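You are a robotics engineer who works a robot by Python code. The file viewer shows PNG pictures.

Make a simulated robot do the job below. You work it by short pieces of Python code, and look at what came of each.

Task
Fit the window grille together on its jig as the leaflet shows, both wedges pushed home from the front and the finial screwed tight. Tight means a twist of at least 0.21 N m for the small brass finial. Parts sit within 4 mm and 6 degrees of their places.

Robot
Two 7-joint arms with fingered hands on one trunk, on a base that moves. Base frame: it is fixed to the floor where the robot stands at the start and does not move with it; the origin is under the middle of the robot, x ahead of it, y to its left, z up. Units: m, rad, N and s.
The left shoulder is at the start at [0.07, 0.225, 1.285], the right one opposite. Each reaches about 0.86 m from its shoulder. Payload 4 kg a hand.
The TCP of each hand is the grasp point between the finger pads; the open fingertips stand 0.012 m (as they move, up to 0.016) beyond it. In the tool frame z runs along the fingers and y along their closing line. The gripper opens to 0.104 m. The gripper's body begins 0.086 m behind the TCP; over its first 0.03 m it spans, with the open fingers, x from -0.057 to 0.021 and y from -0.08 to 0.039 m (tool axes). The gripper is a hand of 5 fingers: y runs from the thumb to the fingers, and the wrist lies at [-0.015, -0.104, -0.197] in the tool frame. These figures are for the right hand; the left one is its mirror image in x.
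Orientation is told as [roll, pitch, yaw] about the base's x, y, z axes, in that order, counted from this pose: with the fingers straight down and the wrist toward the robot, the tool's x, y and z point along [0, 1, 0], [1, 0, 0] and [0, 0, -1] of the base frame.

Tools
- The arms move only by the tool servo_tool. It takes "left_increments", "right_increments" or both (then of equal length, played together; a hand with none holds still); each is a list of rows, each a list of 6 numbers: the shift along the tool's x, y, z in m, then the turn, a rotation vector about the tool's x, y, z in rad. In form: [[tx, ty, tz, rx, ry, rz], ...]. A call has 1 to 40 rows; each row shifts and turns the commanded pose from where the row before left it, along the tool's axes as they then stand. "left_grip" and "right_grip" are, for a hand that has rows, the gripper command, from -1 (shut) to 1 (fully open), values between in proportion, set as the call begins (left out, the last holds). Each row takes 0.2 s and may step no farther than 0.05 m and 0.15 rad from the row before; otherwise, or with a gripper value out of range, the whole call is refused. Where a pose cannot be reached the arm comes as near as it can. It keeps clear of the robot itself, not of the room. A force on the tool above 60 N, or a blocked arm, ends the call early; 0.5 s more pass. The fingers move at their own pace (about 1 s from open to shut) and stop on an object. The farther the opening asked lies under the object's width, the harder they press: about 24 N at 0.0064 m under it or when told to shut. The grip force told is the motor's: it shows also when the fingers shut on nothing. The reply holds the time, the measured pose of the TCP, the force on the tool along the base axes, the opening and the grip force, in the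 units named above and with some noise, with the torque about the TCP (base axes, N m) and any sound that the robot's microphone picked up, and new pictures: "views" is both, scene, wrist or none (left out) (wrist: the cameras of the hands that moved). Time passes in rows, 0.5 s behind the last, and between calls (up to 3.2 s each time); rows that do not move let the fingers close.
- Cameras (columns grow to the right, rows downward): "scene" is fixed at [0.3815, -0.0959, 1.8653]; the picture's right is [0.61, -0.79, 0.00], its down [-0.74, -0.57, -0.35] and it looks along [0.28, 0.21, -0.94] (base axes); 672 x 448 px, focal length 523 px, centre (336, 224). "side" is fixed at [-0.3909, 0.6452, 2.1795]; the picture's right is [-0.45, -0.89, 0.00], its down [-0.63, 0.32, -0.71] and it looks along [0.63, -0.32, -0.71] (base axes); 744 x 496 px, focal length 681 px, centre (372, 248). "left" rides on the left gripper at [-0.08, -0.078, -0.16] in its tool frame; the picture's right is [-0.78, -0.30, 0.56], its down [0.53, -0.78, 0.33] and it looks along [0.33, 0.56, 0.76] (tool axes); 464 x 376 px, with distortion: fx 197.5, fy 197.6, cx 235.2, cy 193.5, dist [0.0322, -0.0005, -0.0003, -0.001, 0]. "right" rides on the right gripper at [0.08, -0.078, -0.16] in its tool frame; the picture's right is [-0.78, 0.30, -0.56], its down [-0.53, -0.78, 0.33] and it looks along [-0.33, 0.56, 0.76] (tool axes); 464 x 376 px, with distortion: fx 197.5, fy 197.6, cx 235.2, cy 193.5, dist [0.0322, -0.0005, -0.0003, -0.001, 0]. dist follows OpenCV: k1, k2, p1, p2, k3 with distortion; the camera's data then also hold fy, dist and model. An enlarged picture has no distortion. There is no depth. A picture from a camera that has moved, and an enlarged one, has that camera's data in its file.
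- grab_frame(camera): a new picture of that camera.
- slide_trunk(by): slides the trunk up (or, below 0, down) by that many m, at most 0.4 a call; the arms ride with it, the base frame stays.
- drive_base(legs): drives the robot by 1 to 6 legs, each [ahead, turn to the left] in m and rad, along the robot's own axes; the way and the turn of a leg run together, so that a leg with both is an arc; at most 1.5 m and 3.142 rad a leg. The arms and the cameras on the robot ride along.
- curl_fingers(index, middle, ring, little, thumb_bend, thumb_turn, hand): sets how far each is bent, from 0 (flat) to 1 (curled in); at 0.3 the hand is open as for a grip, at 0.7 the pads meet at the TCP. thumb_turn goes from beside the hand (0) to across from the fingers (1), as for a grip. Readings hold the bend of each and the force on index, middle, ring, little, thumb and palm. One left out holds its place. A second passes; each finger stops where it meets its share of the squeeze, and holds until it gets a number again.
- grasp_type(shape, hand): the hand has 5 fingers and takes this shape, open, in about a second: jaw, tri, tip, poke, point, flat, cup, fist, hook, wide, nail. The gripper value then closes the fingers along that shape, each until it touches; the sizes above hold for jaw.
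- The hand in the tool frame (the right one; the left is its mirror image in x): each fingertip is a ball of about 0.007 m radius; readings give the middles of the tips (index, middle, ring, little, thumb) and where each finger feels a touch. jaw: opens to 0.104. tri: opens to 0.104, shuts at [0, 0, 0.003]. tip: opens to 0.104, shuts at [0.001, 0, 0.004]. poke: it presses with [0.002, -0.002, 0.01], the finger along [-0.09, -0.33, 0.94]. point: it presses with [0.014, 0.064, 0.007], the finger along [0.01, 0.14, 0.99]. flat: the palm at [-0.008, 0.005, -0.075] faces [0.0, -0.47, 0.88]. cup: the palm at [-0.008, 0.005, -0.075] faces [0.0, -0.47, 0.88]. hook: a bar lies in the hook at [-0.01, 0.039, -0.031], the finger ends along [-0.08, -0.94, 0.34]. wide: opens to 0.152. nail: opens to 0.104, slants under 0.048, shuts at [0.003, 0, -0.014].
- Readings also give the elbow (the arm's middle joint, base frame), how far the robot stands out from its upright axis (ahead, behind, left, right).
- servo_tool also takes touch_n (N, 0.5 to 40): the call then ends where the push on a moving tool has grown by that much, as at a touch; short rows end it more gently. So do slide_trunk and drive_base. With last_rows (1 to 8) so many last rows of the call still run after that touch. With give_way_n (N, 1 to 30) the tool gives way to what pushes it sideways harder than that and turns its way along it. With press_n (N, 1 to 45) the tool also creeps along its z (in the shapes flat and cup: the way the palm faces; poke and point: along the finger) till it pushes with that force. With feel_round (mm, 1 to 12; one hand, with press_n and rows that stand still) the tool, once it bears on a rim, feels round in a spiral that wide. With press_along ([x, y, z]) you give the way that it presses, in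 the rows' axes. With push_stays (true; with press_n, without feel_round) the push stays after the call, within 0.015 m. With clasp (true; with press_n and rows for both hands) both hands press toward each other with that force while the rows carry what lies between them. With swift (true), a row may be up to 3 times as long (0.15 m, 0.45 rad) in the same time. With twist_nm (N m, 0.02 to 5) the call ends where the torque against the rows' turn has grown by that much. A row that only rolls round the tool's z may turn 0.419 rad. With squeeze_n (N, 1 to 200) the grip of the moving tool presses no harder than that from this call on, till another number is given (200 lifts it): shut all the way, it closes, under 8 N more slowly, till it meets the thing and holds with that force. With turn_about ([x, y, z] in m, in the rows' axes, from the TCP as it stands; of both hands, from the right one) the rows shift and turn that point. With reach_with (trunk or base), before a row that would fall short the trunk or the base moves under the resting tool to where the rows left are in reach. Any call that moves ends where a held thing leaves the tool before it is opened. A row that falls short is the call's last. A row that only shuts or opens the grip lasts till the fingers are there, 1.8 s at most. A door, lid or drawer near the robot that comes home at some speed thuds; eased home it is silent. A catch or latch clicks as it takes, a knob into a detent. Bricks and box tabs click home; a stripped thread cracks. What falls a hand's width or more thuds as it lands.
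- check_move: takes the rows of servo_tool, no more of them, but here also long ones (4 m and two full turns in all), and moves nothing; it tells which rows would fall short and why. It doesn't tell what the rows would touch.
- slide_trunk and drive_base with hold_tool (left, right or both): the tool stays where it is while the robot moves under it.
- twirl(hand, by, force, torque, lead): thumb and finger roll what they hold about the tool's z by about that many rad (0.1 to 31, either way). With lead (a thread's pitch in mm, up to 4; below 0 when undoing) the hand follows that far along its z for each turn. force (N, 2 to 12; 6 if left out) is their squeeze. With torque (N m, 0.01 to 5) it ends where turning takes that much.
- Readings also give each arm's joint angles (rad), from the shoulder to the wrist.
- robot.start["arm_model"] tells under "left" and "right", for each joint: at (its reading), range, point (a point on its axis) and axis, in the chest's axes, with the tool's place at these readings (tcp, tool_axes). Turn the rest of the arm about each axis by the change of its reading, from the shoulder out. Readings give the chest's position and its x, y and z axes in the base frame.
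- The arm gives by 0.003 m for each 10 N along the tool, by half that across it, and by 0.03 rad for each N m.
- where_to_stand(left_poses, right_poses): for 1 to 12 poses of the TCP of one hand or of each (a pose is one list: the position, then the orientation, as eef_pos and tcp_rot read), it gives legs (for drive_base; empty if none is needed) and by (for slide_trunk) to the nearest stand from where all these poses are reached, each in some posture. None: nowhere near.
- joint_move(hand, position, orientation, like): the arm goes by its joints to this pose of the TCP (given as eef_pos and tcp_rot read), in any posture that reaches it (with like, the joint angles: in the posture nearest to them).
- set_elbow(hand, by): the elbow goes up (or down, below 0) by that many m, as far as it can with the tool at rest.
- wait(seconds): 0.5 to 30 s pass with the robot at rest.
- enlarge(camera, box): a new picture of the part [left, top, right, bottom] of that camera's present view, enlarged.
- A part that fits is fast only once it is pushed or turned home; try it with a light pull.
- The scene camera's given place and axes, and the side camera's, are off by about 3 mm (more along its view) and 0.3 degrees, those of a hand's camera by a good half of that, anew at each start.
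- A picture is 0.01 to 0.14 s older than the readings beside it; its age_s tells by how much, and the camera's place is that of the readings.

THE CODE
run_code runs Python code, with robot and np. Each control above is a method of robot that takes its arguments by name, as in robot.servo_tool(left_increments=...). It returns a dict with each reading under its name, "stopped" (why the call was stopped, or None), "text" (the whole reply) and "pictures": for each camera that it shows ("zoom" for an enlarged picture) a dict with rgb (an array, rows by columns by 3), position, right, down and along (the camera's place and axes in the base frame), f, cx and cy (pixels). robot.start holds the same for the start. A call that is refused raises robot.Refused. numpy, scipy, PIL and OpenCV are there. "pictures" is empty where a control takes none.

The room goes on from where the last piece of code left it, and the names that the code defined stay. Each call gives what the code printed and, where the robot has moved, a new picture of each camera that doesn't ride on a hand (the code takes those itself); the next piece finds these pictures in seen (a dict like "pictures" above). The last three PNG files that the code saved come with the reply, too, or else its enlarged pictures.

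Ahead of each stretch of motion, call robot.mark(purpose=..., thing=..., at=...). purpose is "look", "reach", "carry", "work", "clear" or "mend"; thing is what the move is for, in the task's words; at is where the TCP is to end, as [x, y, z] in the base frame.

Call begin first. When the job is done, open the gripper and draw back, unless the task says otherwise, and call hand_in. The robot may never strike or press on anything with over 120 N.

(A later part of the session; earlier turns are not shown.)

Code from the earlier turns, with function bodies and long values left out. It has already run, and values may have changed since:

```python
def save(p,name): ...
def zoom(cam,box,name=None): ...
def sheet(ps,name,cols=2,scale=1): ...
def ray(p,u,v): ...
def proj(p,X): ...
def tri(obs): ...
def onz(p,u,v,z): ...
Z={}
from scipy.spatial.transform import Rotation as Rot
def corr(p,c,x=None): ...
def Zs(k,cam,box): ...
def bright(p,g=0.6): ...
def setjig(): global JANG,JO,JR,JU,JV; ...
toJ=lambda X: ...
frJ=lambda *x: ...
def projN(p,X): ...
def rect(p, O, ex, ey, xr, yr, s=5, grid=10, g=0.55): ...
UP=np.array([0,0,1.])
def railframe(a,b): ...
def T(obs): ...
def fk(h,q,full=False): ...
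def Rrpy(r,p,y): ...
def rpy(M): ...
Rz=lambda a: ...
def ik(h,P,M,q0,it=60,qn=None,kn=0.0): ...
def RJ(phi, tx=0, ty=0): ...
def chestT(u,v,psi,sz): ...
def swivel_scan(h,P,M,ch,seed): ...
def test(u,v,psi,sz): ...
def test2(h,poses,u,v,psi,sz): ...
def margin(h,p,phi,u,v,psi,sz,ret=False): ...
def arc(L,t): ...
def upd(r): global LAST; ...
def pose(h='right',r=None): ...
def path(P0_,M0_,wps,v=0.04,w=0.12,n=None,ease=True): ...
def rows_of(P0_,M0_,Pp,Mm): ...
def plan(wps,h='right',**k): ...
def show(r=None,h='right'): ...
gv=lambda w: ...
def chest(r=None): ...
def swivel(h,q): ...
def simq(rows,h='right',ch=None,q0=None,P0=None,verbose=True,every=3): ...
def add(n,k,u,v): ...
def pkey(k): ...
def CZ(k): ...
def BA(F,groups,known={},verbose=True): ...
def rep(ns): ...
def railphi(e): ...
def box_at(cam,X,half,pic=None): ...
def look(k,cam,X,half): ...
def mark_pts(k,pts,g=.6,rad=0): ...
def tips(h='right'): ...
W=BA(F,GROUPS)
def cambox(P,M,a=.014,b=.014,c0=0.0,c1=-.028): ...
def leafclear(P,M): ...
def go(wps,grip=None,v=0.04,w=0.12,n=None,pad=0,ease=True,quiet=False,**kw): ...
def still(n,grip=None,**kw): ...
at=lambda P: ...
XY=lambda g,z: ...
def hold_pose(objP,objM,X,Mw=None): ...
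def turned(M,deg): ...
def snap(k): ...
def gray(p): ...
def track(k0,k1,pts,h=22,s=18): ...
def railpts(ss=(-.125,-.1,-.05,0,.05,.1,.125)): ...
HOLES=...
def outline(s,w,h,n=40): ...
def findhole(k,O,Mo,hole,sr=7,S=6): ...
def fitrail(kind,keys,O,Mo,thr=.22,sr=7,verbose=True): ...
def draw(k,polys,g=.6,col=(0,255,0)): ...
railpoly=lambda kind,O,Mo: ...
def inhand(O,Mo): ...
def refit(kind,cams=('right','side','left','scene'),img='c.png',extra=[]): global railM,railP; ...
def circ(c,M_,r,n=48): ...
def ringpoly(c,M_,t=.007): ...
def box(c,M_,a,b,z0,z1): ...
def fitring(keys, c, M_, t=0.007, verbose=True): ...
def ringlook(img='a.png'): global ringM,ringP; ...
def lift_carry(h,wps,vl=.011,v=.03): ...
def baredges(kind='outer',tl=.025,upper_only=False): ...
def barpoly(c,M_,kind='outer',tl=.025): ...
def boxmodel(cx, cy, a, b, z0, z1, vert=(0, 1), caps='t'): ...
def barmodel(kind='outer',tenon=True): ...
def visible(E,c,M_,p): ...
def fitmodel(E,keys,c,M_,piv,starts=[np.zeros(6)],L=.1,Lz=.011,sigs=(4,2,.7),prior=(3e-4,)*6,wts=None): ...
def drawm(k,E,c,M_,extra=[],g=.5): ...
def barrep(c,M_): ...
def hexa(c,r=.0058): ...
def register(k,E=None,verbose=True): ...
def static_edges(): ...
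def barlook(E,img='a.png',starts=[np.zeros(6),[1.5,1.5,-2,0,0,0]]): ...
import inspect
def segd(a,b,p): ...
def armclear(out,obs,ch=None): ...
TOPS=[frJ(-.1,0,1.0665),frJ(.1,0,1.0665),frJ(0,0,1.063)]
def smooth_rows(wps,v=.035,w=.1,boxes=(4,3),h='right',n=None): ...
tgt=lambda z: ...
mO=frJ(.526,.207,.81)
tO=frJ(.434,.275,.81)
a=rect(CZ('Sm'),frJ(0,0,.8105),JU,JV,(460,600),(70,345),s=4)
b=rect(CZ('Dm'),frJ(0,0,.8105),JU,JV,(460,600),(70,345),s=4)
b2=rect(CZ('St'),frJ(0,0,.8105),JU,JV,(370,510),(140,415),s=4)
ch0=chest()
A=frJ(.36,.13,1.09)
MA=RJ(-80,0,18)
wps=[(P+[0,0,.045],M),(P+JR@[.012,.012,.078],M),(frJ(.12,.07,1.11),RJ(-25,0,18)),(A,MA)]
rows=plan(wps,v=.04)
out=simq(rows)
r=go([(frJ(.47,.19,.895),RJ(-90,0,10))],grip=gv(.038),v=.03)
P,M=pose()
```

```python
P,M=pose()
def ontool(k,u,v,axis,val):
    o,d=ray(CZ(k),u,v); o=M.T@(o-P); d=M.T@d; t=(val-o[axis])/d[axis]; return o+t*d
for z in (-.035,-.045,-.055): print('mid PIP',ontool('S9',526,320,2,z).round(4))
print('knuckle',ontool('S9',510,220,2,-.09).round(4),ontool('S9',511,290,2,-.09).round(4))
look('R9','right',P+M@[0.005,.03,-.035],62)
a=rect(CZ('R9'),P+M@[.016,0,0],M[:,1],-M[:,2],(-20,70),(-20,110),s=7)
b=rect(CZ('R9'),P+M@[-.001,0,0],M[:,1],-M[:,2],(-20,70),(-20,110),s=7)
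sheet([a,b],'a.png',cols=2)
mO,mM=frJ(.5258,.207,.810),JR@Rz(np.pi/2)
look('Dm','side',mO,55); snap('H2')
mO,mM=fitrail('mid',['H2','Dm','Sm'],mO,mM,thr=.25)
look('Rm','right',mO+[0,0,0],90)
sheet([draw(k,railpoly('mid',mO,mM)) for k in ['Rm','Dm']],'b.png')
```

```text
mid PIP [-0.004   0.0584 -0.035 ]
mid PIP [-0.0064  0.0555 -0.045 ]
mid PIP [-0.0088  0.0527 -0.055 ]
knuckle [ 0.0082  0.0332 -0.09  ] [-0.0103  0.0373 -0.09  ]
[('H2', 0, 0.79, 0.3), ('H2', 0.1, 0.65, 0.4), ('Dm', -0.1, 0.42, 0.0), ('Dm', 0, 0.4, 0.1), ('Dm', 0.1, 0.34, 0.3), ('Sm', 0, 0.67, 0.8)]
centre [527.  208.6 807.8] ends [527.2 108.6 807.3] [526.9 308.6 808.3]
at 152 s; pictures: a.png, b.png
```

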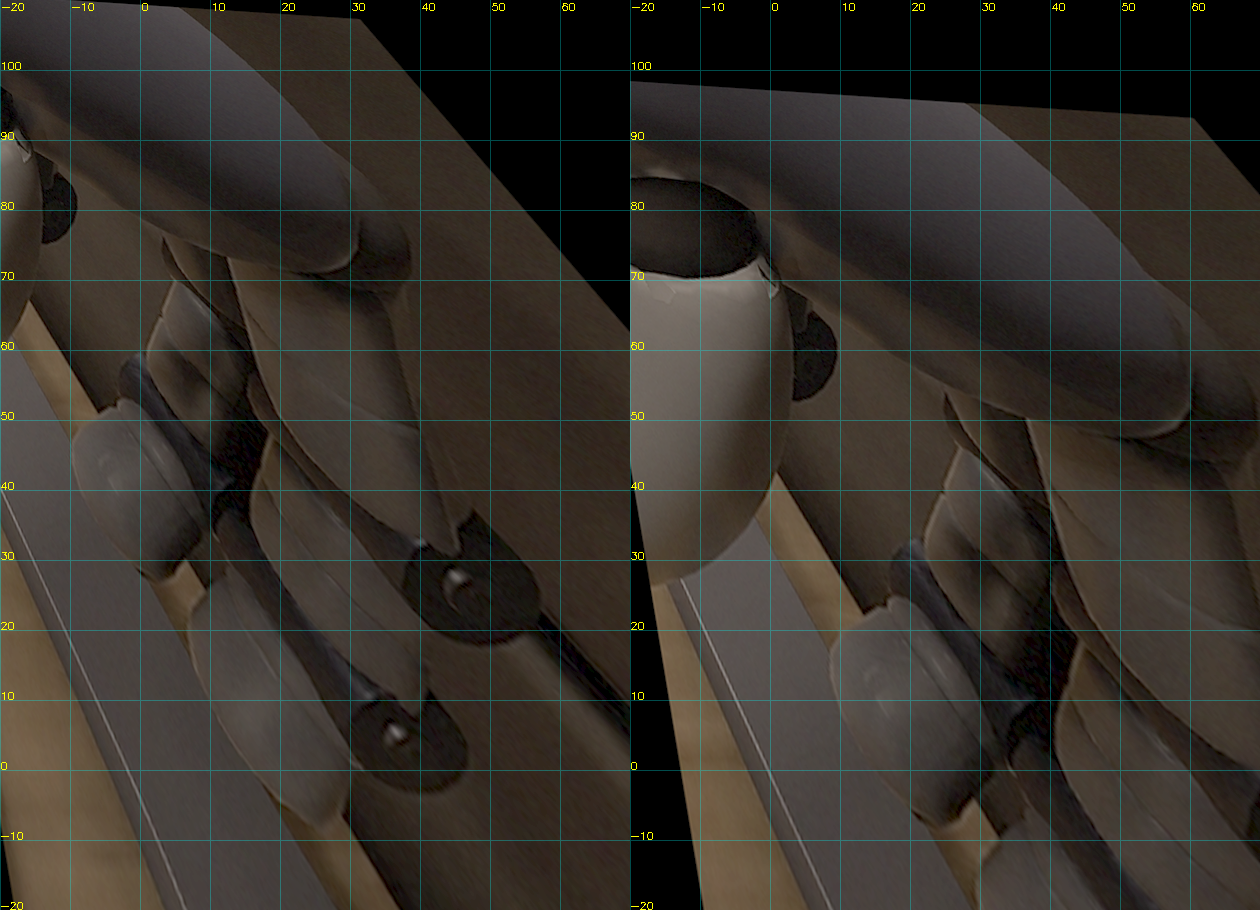

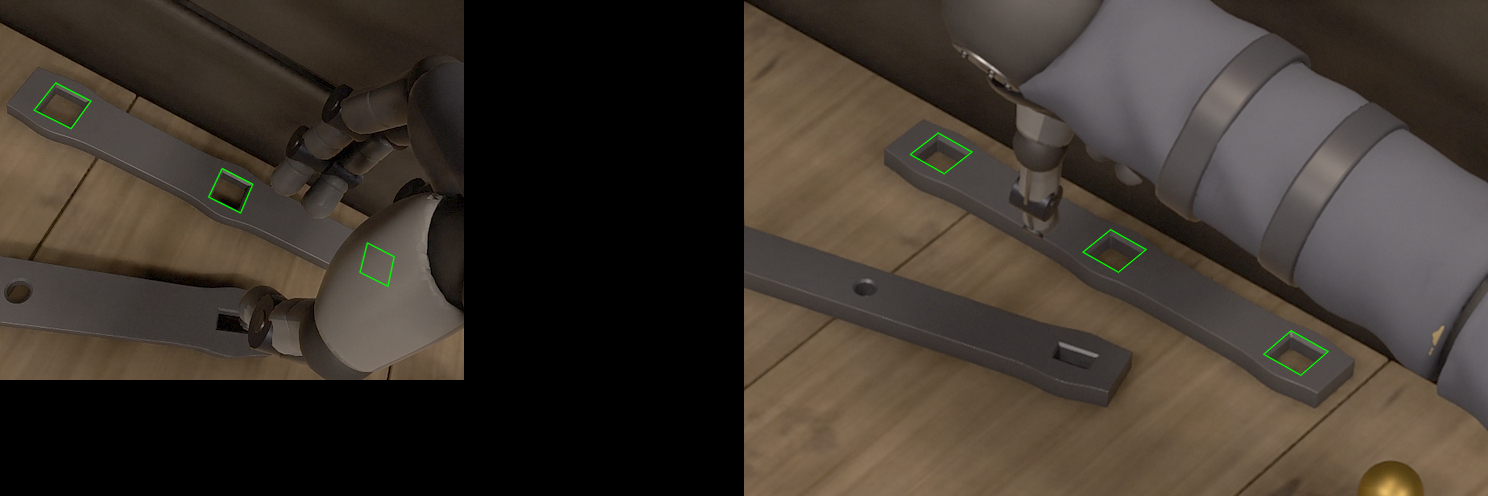

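```python
look('Dm2','side',frJ(.52,.29,.805),18); look('Rm2','right',frJ(.52,.27,.805),38); look('Dt2','side',frJ(.45,.19,.805),18); look('Rt2','right',frJ(.43,.26,.805),38)
def vrect(k,O,e,xr,yr=(-6,16),s=12): return rect(CZ(k),O,e,UP,xr,yr,s=s,grid=5)
a=vrect('Dm2',frJ(.512,.27,.8005),-JV,(-65,15)); b=vrect('Rm2',frJ(.512,.27,.8005),-JV,(-65,15))
tc,te,tn=railframe('trN','trF')
c1=vrect('Dt2',np.r_[(tc+tn*.014)[:2],.8005],-te,(45,125)); d1=vrect('Rt2',np.r_[(tc+tn*.014)[:2],.8005],-te,(-30,50))
sheet([a,b,c1,d1],'a.png',cols=2)
look('Rw2','right',frJ(.566,.27,.84),60); look('Sw2','scene',frJ(.566,.33,.84),30); look('Dw2','side',frJ(.566,.36,.84),30)
sheet([rect(CZ(k),frJ(.566,0,.8),-JV,UP,(-400,-220),(-20,100),s=3.5,g=.35) for k in ['Rw2','Sw2','Dw2']],'b.png',cols=3)
```

```text
at 152 s; pictures: a.png, b.png
```

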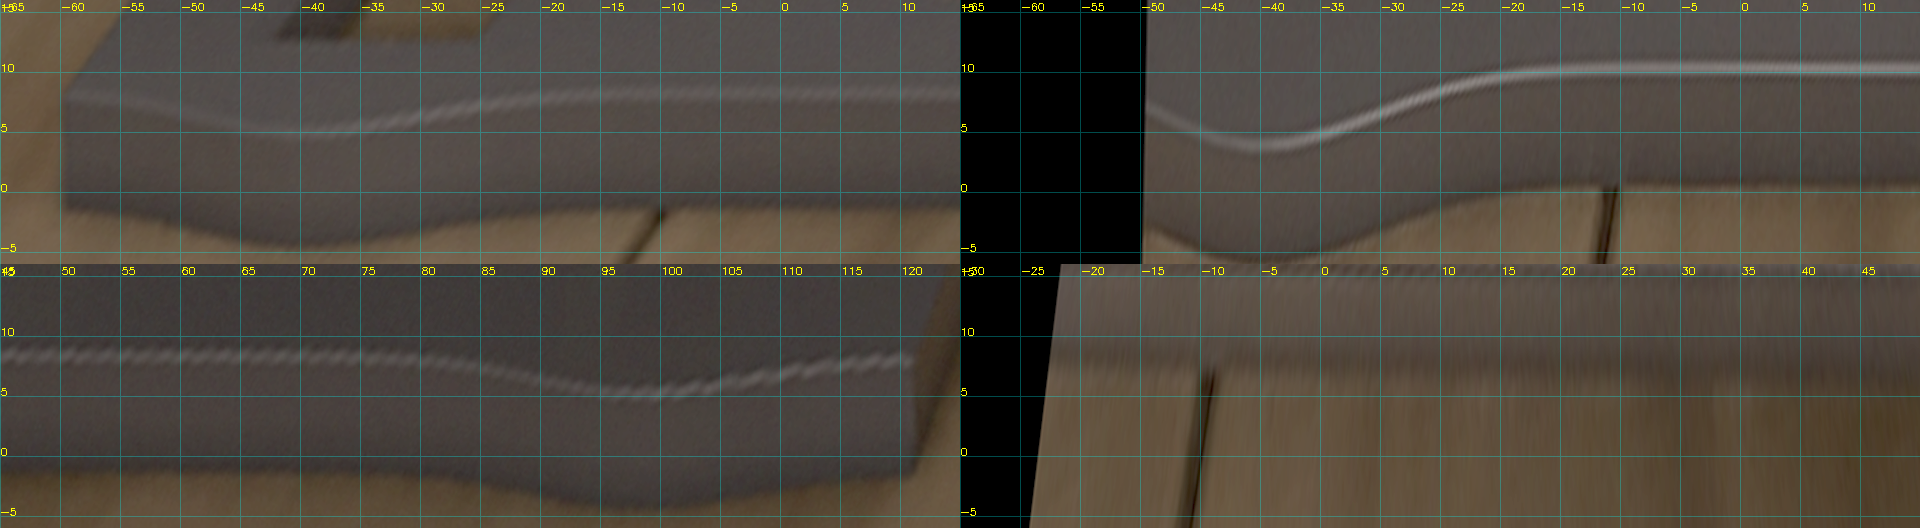

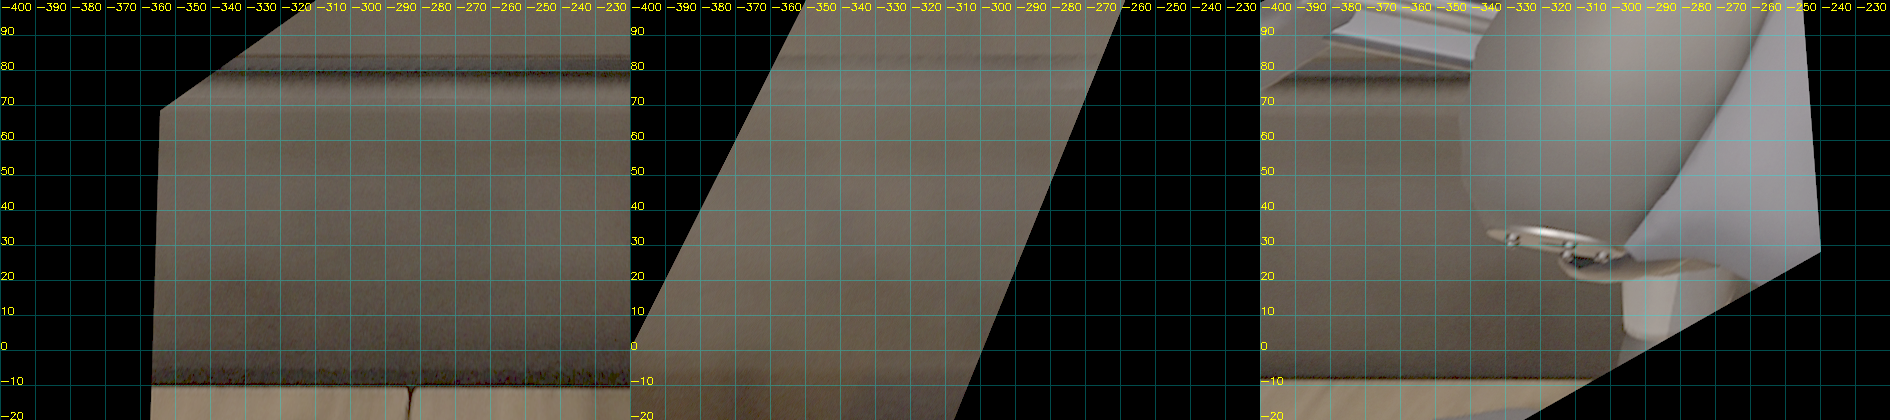

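```python
HC=frJ(.5258,.2072,.8105)
MD=RJ(-90,-10,22); tm=np.array([-.0086,.0128,.004])
B=HC+[0,0,.022]-MD@tm
print(toJ(B),'PIP u',toJ(B+MD@[-.009,.05,-.04]),'knuckle',toJ(B+MD@[-.01,.041,-.085]),'thumb',toJ(B+MD@[0,-.014,.003]))
rows=plan([(B+JR@[-.008,-.004,.02],MD),(B,MD)],v=.02,w=.08); out=simq(rows)
G=frJ(.502,.229,.813); MG=RJ(-90,0,2.5)
Pp,Mm=path(B,MD,[(G,MG)],v=.02); simq(rows_of(B,MD,Pp,Mm),q0=out[-1][0],P0=(B,MD))
r=upd(robot.servo_tool(right_increments=rows,right_grip=gv(.014))); show(r); print(r['right_fingertips']); print([(toJ(t)*1000).round(1) for t in tips()])
look('R9','right',HC+[0,0,.01],45); look('S9','scene',HC+[0,0,.05],40); look('D9','side',HC,30)
sheet([bright(Z[k],.5) for k in ['R9','S9','D9']],'a.png',cols=3,scale=.85)
```

```text
[0.512  0.2137 0.8371] PIP u [0.5554 0.1903 0.879 ] knuckle [0.5393 0.1726 0.9181] thumb [0.4987 0.2148 0.8319]
   0 tcp [0.475 0.192 0.894] elb [ 0.373 -0.169  1.041] umax 0.464 sw 38 q [ 0.16  0.7   0.27  1.4  -0.05 -1.6   1.61] err 0.0
   3 tcp [0.498 0.207 0.867] elb [ 0.371 -0.185  1.031] umax 0.457 sw 41 q [ 0.09  0.67  0.25  1.33 -0.2  -1.36  1.77] err 0.0
   6 tcp [0.512 0.214 0.837] elb [ 0.365 -0.183  1.028] umax 0.445 sw 42 q [ 0.11  0.66  0.22  1.21 -0.27 -1.22  1.85] err 0.0001
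   0 tcp [0.511 0.215 0.835] elb [ 0.364 -0.177  1.03 ] umax 0.443 sw 42 q [ 0.13  0.66  0.21  1.19 -0.25 -1.24  1.83] err 0.0
   3 tcp [0.504 0.225 0.819] elb [ 0.345 -0.119  1.055] umax 0.41 sw 36 q [ 0.38  0.68  0.14  0.9  -0.14 -1.32  1.61] err 0.0
   5 tcp [0.502 0.229 0.813] elb [ 0.334 -0.092  1.071] umax 0.388 sw 34 q [ 0.51  0.68  0.1   0.73 -0.13 -1.31  1.54] err 0.0
t 154.2 stopped None | TCP [511.8 213.9 837. ] phi,rv,ru [-86.26  -9.19  22.19] | F(J) [ 0.7 -0.2  0.1] T(J) [0.02 0.01 0.  ] | w 0.0143 gf 0.0 ff [0.1, 0.0, 0.0, 0.0, 0.1, 0.0]
   elbow [ 0.368 -0.182  1.029] q [0.108, 0.658, 0.213, 1.206, -0.26, -1.222, 1.854] chest z 1.2839
    ["right joints allow a turn about the tool's z of: [1.396, -2.967]", 'stops so far: 1']
[[0.0078, 0.014, 0.0036], [-0.0081, 0.014, 0.0041], [-0.0255, -0.007, -0.0541], [-0.036, -0.0077, -0.062], [-0.0004, -0.0151, 0.003]]
[array([525.6, 222.5, 839. ]), array([526.7, 207.9, 832.7]), array([497.9, 170.1, 875.9]), array([496.6, 157.4, 879.1]), array([497.4, 214.6, 831.5])]
at 154 s; pictures: scene, side, a.png
```

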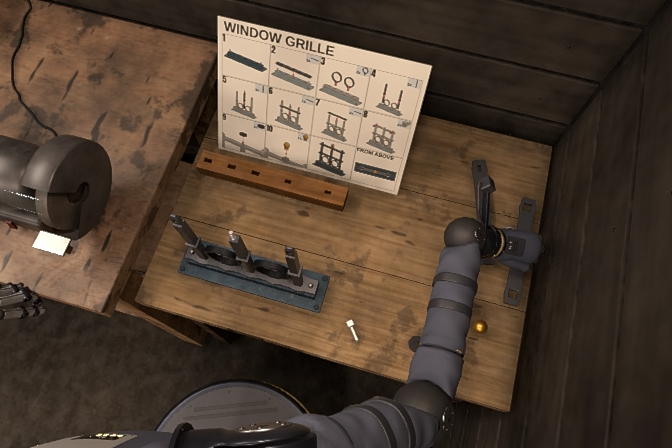

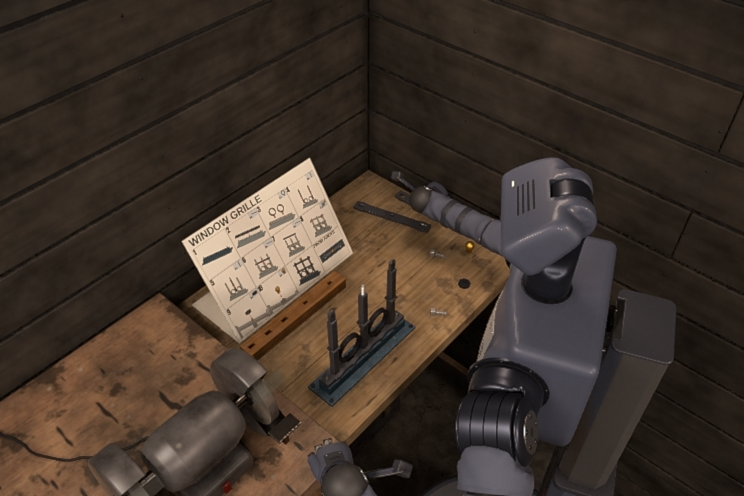

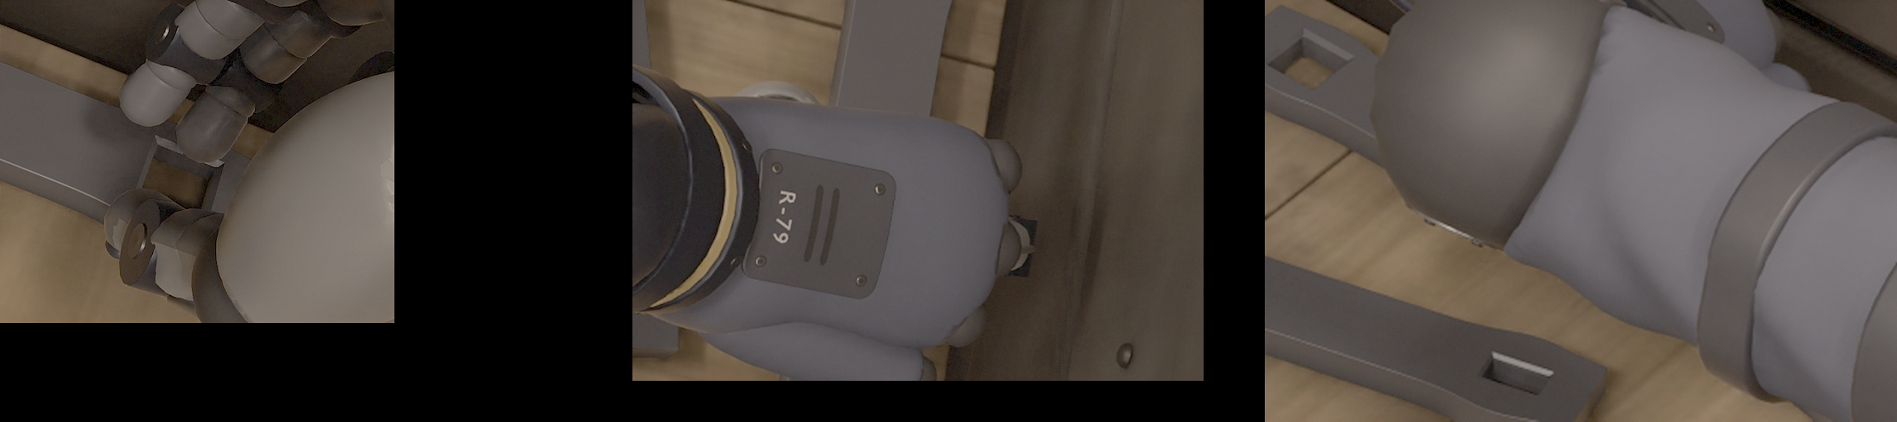

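```python
P,M=pose()
r=go([(P+JR@[-.0008,-.0003,-.014],M),(P+JR@[-.0008,-.0003,-.0225],M)],v=.004,ease=False,touch_n=3)
print([(toJ(t)*1000).round(1) for t in tips()])
assert tips()[1][2]<.8145
P,M=pose(); D=P+JR@[-.0255,.023,0]
robot.mark(purpose='work',thing='middle rail',at=at(D))
r=go([(D,M)],v=.008,touch_n=12)
print([(toJ(t)*1000).round(1) for t in tips()])
look('Rm','right',frJ(.503,.25,.81),110); look('Sm','scene',frJ(.503,.23,.81),80); look('Dm','side',frJ(.503,.23,.81),55); snap('H2')
mO,mM=fitrail('mid',['H2','Dm','Sm'],frJ(.5025,.229,.8095),JR@Rz(np.pi/2),thr=.33)
sheet([draw(k,railpoly('mid',mO,mM)) for k in ['Rm','Sm','Dm']],'a.png',cols=3,scale=.85)
```

```text
t 156.4 stopped stopped in row 6 (right hand): the force on the tool changed by as much as was asked; the commanded pose now lies on the row's line, as far along as the tool got | TCP [508.9 214.9 817.5] phi,rv,ru [-86.26  -9.19  22.19] | F(J) [ 0.2 -0.4  1.2] T(J) [ 0.02 -0.01  0.  ] | w 0.0138 gf 0.0 ff [0.8, 0.0, 0.0, 0.0, 0.2, 0.0]
   elbow [ 0.36  -0.179  1.024] q [0.124, 0.635, 0.197, 1.143, -0.291, -1.175, 1.885] chest z 1.2839
    ["right joints allow a turn about the tool's z of: [1.222, -2.793]", 'stops so far: 1', "stopped in row 6 (right hand): the force on the tool changed by as much as was asked; the commanded pose now lies on the row's line, as far along as the tool got"]
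[array([522.5, 224.7, 819.6]), array([523.9, 208.9, 813.2]), array([495. , 171.1, 856.4]), array([493.8, 158.4, 859.6]), array([494.6, 215.7, 812. ])]
t 158.5 stopped None | TCP [486.4 237.9 815.8] phi,rv,ru [-86.26  -9.19  22.19] | F(J) [ 1.2 -1.7  1.8] T(J) [-0.03 -0.01  0.02] | w 0.0139 gf 0.2 ff [0.1, 2.3, 0.0, 0.1, 0.0, 0.1]
   elbow [ 0.339 -0.156  1.026] q [0.23, 0.604, 0.147, 1.075, -0.342, -1.189, 1.894] chest z 1.2839
    ["right joints allow a turn about the tool's z of: [1.047, -2.793]", 'stops so far: 1']
[array([500.4, 246.9, 817.6]), array([501.4, 231.9, 811.5]), array([472.5, 194.1, 854.7]), array([471.3, 181.4, 857.9]), array([472.1, 238.6, 810.3])]
[('H2', 0.1, 0.59, 0.1), ('Sm', -0.1, 0.7, 0.0), ('Sm', 0.1, 0.58, 0.2)]
centre [505.  227.5 811.9] ends [503.8 127.5 812.2] [506.1 327.5 811.6]
at 158 s; pictures: scene, side, a.png
```

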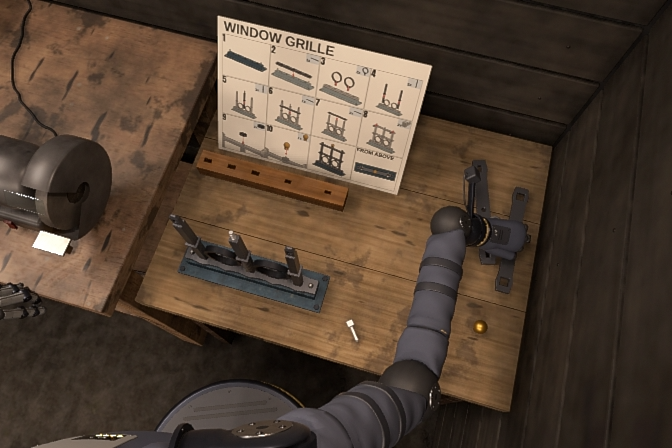

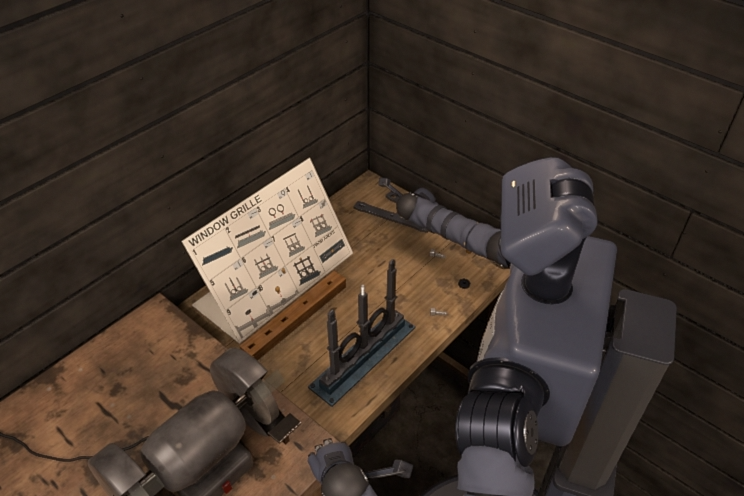

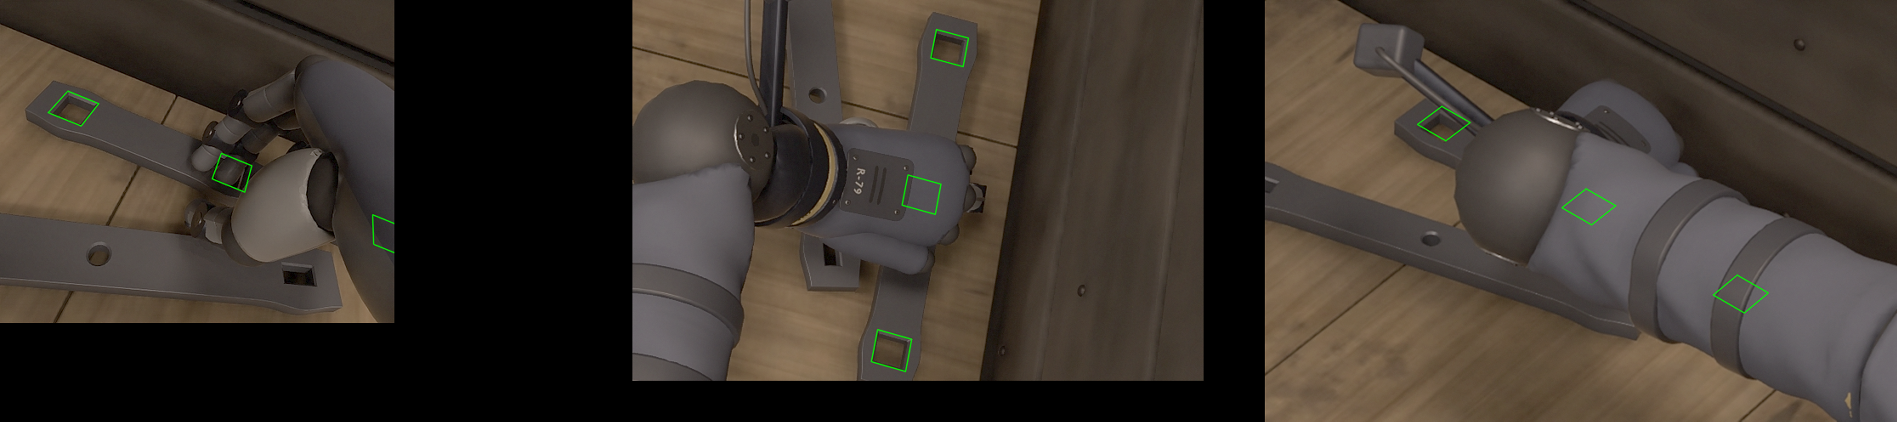

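```python
P,M=pose(); MG=RJ(-90.7,0,2.5); G=frJ(.5038,.2285,.8128)
robot.mark(purpose='reach',thing='middle rail',at=at(G))
r=go([(P+JR@[.001,-.001,.013],M)],v=.007,ease=False,quiet=True)
r=go([(G+[0,0,.0165],MG)],grip=gv(.041),v=.01,w=.09,touch_n=8); print(r['right_fingertips']); print([(toJ(t)*1000).round(1) for t in tips()])
look('Rm','right',frJ(.503,.26,.81),80); look('Sm','scene',frJ(.503,.23,.81),80); snap('H2')
def holes_on(k,kind,O,Mo,sr=6):
    o=[]
    for hl_ in HOLES[kind]:
        f=findhole(k,O,Mo,hl_,sr)
        if f: o.append((hl_[0],(toJ(f[0])*1000).round(1),round(float(f[1]),2)))
    print(k,o); return o
mO=frJ(.505,.228,.8105); mM=JR@Rz(np.radians(89.3))
for k in ['H2','Rm','Sm']: holes_on(k,'mid',mO,mM)
sheet([draw(k,railpoly('mid',mO,mM)) for k in ['Rm','Sm']],'a.png',cols=2,scale=1.3)
```

```text
t 160.9 stopped None | TCP [503.9 228.  828.1] phi,rv,ru [-90.95  -0.1    2.69] | F(J) [0.  0.1 0.3] T(J) [ 0.03 -0.04 -0.01] | w 0.04 gf 0.1 ff [0.0, 0.0, 0.1, 0.0, 0.1, 0.0]
   elbow [ 0.337 -0.097  1.07 ] q [0.494, 0.679, 0.15, 0.794, -0.148, -1.368, 1.527] chest z 1.2839
    ["right joints allow a turn about the tool's z of: [0.349, -2.094]", 'stops so far: 1']
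[[0.0081, 0.0266, 0.004], [-0.0094, 0.0278, 0.0045], [-0.0255, -0.007, -0.0541], [-0.036, -0.0077, -0.062], [0.0001, -0.0287, 0.0032]]
[array([530.7, 235.8, 824.5]), array([531.6, 218.4, 823.2]), array([496.4, 200.1, 880.9]), array([495.5, 189.3, 888.3]), array([475.2, 228.7, 824.9])]
H2 [(-0.1, array([504.1, 129.3, 810.5]), 0.51), (0, array([505.3, 229.2, 810.5]), 0.79), (0.1, array([506.2, 328.5, 810.5]), 0.83)]
Rm [(0, array([505.2, 229. , 810.5]), 0.85), (0.1, array([506.2, 328.5, 810.5]), 0.77)]
Sm [(-0.1, array([504.3, 128.2, 810.5]), 0.65), (0, array([506.3, 228.8, 810.5]), 0.15), (0.1, array([506.4, 328. , 810.5]), 0.5)]
at 161 s; pictures: scene, side, a.png
```

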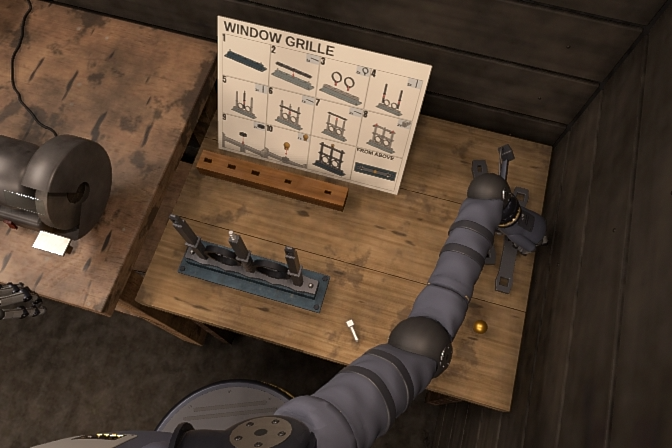

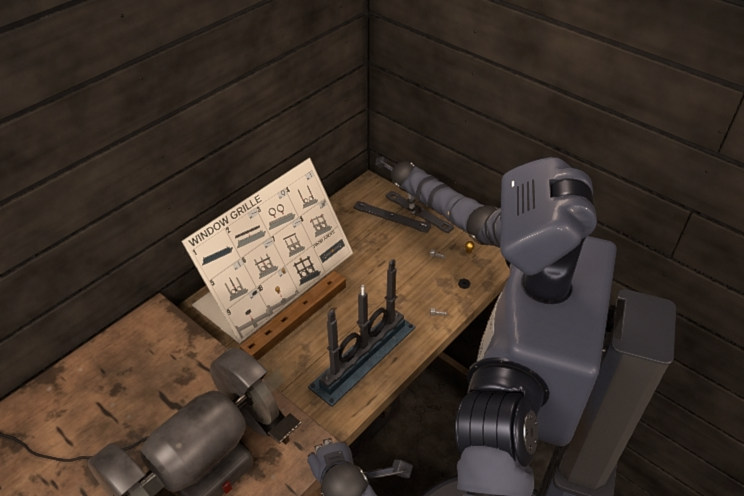

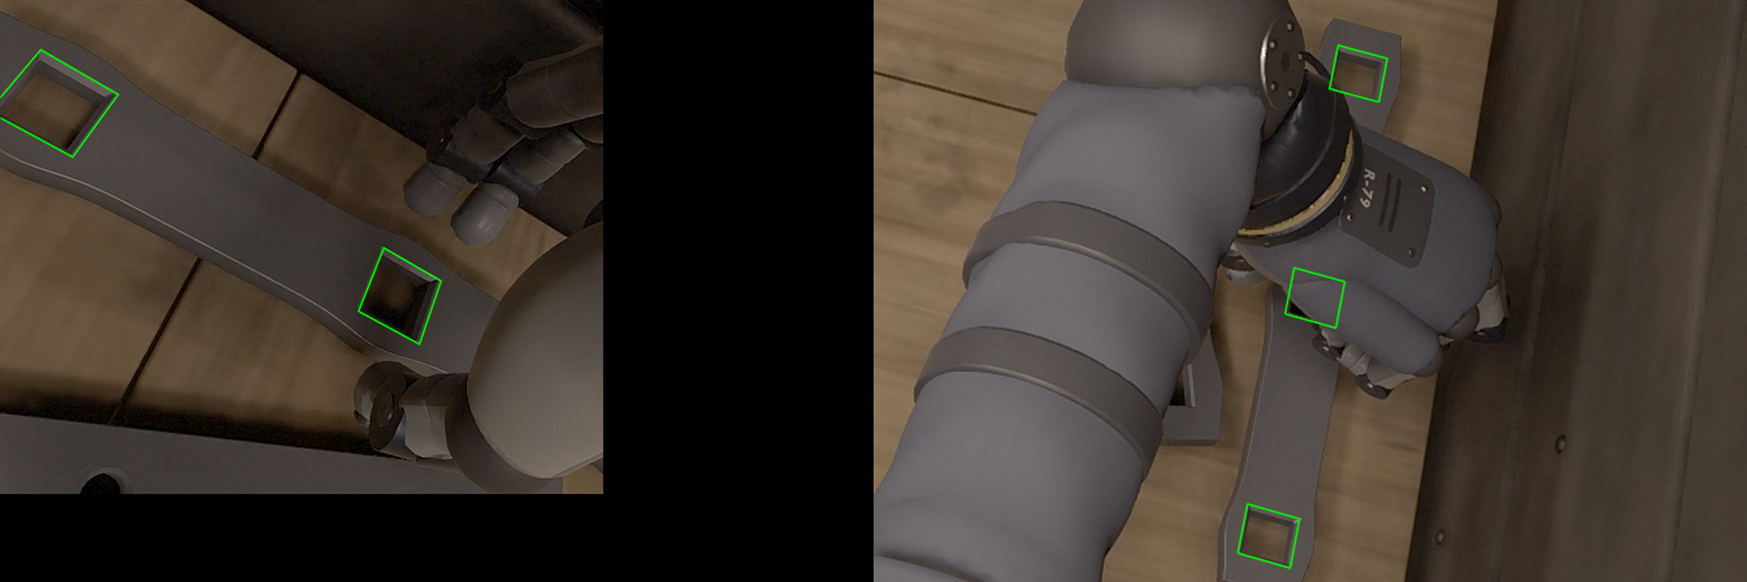

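```python
P,M=pose(); MG=RJ(-90.6,-1,1.2); G=frJ(.5048,.2292,.8105)
r=go([(G+[0,0,.008],MG),(G,MG)],v=.004,ease=False,touch_n=3); print([(toJ(t)*1000).round(1) for t in tips()])
assert pose()[0][2]<.8150
r=still(2,press_n=7); print([(toJ(t)*1000).round(1) for t in tips()])
r=still(7,grip=-1,press_n=7,squeeze_n=18); print([(toJ(t)*1000).round(1) for t in tips()]); print({k:v for k,v in r.items() if 'touch' in k and 'right' in k})
look('Rm','right',frJ(.503,.24,.81),45); snap('H2'); look('Sm','scene',frJ(.503,.23,.81),80)
for k in ['H2','Sm']: holes_on(k,'mid',mO,mM)
sheet([draw(k,railpoly('mid',mO,mM)) for k in ['Rm','Sm']],'a.png',cols=2,scale=1.3)
```

```text
t 162.2 stopped None | TCP [505.1 229.3 812.5] phi,rv,ru [-90.37  -0.92   1.08] | F(J) [-0.7 -0.1  2.6] T(J) [ 0.05  0.09 -0.02] | w 0.0398 gf 0.0 ff [0.0, 0.1, 0.0, 0.0, 3.1, 0.1]
   elbow [ 0.33  -0.086  1.076] q [0.553, 0.668, 0.113, 0.67, -0.18, -1.309, 1.531] chest z 1.284
    ["right joints allow a turn about the tool's z of: [0.175, -1.92]", 'stops so far: 1']
[array([531.5, 237.7, 808.8]), array([532.9, 219.8, 808.3]), array([497. , 202.8, 866. ]), array([496.1, 192.2, 873.7]), array([476.4, 229.6, 808.8])]
t 162.8 stopped None | TCP [504.9 229.1 812.2] phi,rv,ru [-90.31  -0.69   1.2 ] | F(J) [-0.7 -1.1  4.4] T(J) [0.02 0.14 0.01] | w 0.0408 gf 0.1 ff [0.0, 0.1, 0.0, 0.0, 4.8, 0.1]
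   elbow [ 0.328 -0.082  1.075] q [0.559, 0.668, 0.113, 0.661, -0.178, -1.304, 1.531] chest z 1.2827
    ["right joints allow a turn about the tool's z of: [0.175, -1.92]", 'stops so far: 1']
[array([532.2, 237. , 808.8]), array([532.7, 219.7, 807.8]), array([497.1, 202.5, 865.7]), array([496.3, 191.9, 873.3]), array([476.2, 229.5, 808.7])]
t 165.8 stopped None | TCP [503.4 229.4 812.3] phi,rv,ru [-90.31  -0.87   1.43] | F(J) [-2.2 -0.9  7.4] T(J) [ 0.03  0.18 -0.01] | w 0.0283 gf 17.8 ff [7.6, 7.8, 0.0, 0.0, 24.3, 0.0]
   elbow [ 0.326 -0.081  1.076] q [0.56, 0.667, 0.11, 0.658, -0.182, -1.302, 1.532] chest z 1.2826
    ["right joints allow a turn about the tool's z of: [0.175, -1.92]", 'stops so far: 1']
[array([527. , 237.8, 809.8]), array([526.2, 220.7, 809.2]), array([495.8, 202.9, 876.8]), array([496.3, 190.3, 881.3]), array([484.4, 229.1, 809.4])]
{'right_touch': [[0.0082, 0.0184, 0.0033], [-0.0093, 0.0181, 0.0032], None, None, [-0.0003, -0.0174, 0.0061]]}
H2 [(0, array([504.7, 230.5, 810.5]), 0.81), (0.1, array([505.7, 329.3, 810.5]), 0.83)]
Sm [(-0.1, array([503.9, 128.2, 810.5]), 0.66), (0, array([499.3, 223.2, 810.5]), 0.05), (0.1, array([505.9, 327.8, 810.5]), 0.59)]
at 166 s; pictures: scene, side, a.png
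```

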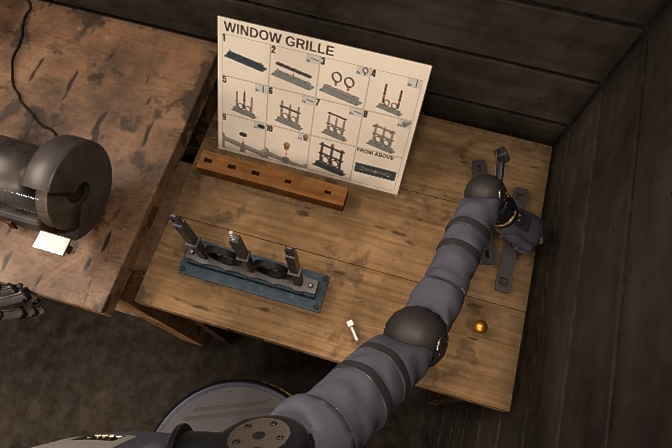

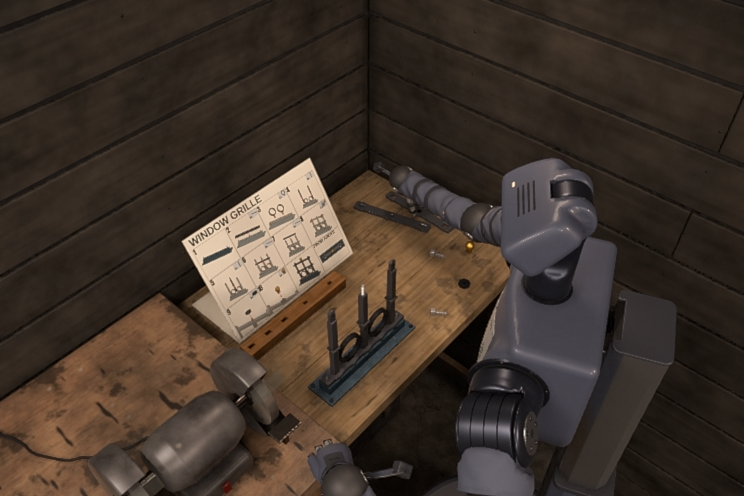

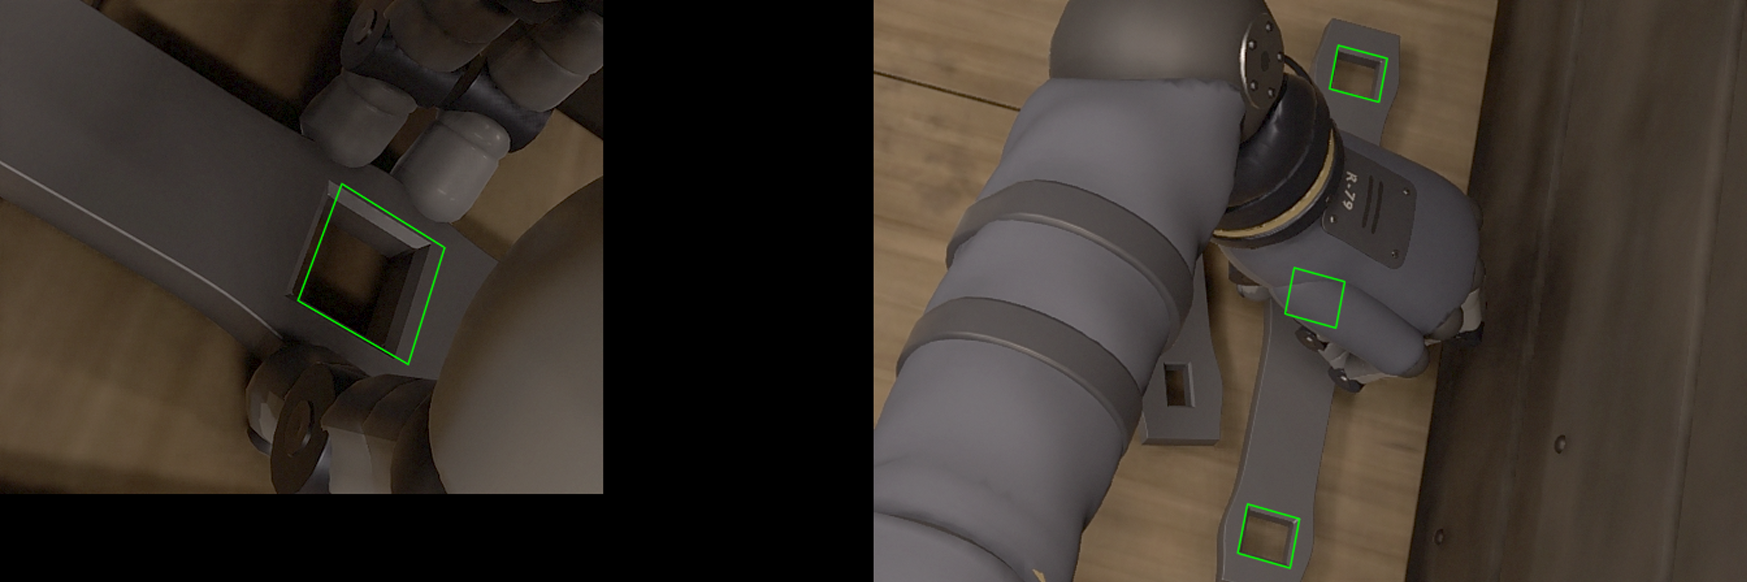

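```python
r=upd(robot.servo_tool(right_increments=[[0,0,0,.015,0,0]]*3,right_grip=-1,squeeze_n=4,press_n=9,turn_about=[0,-.02,.01])); show(r); print([(toJ(t)*1000).round(1) for t in tips()],r['right_touch'])
r=still(4,grip=-1,press_n=9,squeeze_n=18); print([(toJ(t)*1000).round(1) for t in tips()],r['right_touch'])
```

```text
t 166.9 stopped None | TCP [504.9 230.2 811.4] phi,rv,ru [-90.53   1.08   1.44] | F(J) [-2.  -1.2  9. ] T(J) [-0.01 -0.15 -0.06] | w 0.028 gf 3.8 ff [6.4, 5.3, 0.1, 0.1, 7.8, 0.0]
   elbow [ 0.33  -0.08   1.083] q [0.571, 0.674, 0.129, 0.639, -0.157, -1.288, 1.51] chest z 1.2837
    ["right joints allow a turn about the tool's z of: [0.175, -1.92]", 'stops so far: 1']
[array([526.8, 238.9, 807.6]), array([527.6, 221.4, 807.6]), array([500.8, 203.6, 876. ]), array([500.1, 191.1, 880.6]), array([484. , 230.7, 808.2])] [[0.0068, 0.0212, 0.0082], [-0.01, 0.0194, 0.0068], None, None, [-0.0006, -0.0166, 0.004]]
t 167.9 stopped None | TCP [504.6 230.6 811.1] phi,rv,ru [-90.29   0.85   1.44] | F(J) [-0.8  0.2  8.2] T(J) [-0.02 -0.16  0.05] | w 0.028 gf 17.8 ff [9.7, 13.0, 0.1, 0.1, 19.7, 0.0]
   elbow [ 0.329 -0.081  1.079] q [0.571, 0.674, 0.127, 0.639, -0.159, -1.286, 1.51] chest z 1.2837
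    ["right joints allow a turn about the tool's z of: [0.175, -1.92]", 'stops so far: 1']
[array([526.4, 238.8, 808. ]), array([527.3, 221.9, 807.3]), array([500.9, 204. , 875.4]), array([499.7, 191.5, 880.3]), array([484.5, 230.9, 808.3])] [[0.0075, 0.0191, 0.0053], [-0.0099, 0.0187, 0.0068], None, None, [-0.0008, -0.016, 0.0041]]
at 168 s; pictures: scene, side
```

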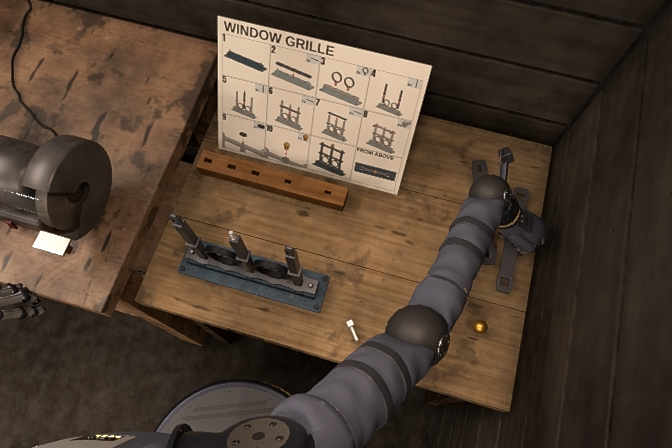

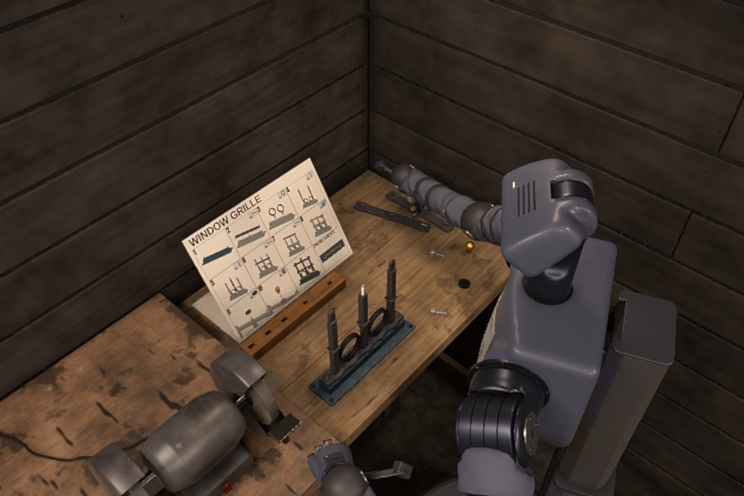

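```python
snap('H2'); look('Sm','scene',frJ(.503,.23,.81),80)
for k in ['H2','Sm']: holes_on(k,'mid',mO,mM)
mO=frJ(.505,.2295,.8105)
railP,railM=inhand(mO,mM); print(railP)
robot.mark(purpose='carry',thing='middle rail',at=at(frJ(0,0,1.0)))
P,M=pose()
r=go([(P+JR@[-.002,0,.028],M)],v=.008,pad=1); print(r['right_fingertips'],r['right_touch'])
O,Mo=refit('mid',cams=('right','scene','side'),img='a.png'); print(np.degrees(Rot.from_matrix(JR.T@Mo).as_euler('zyx')))
```

```text
H2 [(0, array([506.4, 229.7, 810.5]), 0.8), (0.1, array([506.9, 328.5, 810.5]), 0.85)]
Sm [(-0.1, array([505.8, 128.1, 810.5]), 0.66), (0, array([500. , 228.9, 810.5]), 0.06), (0.1, array([506.6, 328. , 810.5]), 0.51)]
[-0.0011  0.0004  0.0006]
t 170.0 stopped None | TCP [503.4 228.2 833.2] phi,rv,ru [-90.36   1.48   1.1 ] | F(J) [-0.2 -0.2 -5.4] T(J) [ 0.02 -0.01 -0.03] | w 0.0258 gf 18.1 ff [7.8, 8.2, 0.0, 0.0, 15.7, 0.1]
   elbow [ 0.338 -0.09   1.075] q [0.525, 0.688, 0.155, 0.771, -0.133, -1.388, 1.477] chest z 1.284
    ["right joints allow a turn about the tool's z of: [0.349, -2.094]", 'stops so far: 1']
[[0.0089, 0.0237, 0.0039], [-0.0092, 0.0226, 0.0042], [-0.025, -0.0046, -0.0649], [-0.037, -0.0063, -0.0704], [-0.0017, -0.0192, 0.0024]] [[0.0084, 0.0179, 0.0035], [-0.0076, 0.0191, 0.0037], None, None, [-0.0009, -0.0143, 0.0031]]
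[('H2', -0.1, 0.43, 0.2), ('H2', 0, 0.81, 0.4), ('H2', 0.1, 0.93, 0.7), ('D5', -0.1, 0.63, 0.6), ('D5', 0, 0.43, 0.6), ('D5', 0.1, 0.47, 0.6), ('S5', -0.1, 0.7, 0.2), ('S5', 0.1, 0.43, 0.3)]
centre [506.6 228.  829.9] ends [508.2 128.1 824.6] [504.9 327.8 835.2]
shift in hand mm [0.9 2.9 2.6] deg [-0.   -3.36  1.73]
[90.9497  0.6365  3.0191]
at 170 s; pictures: scene, side, a.png
```

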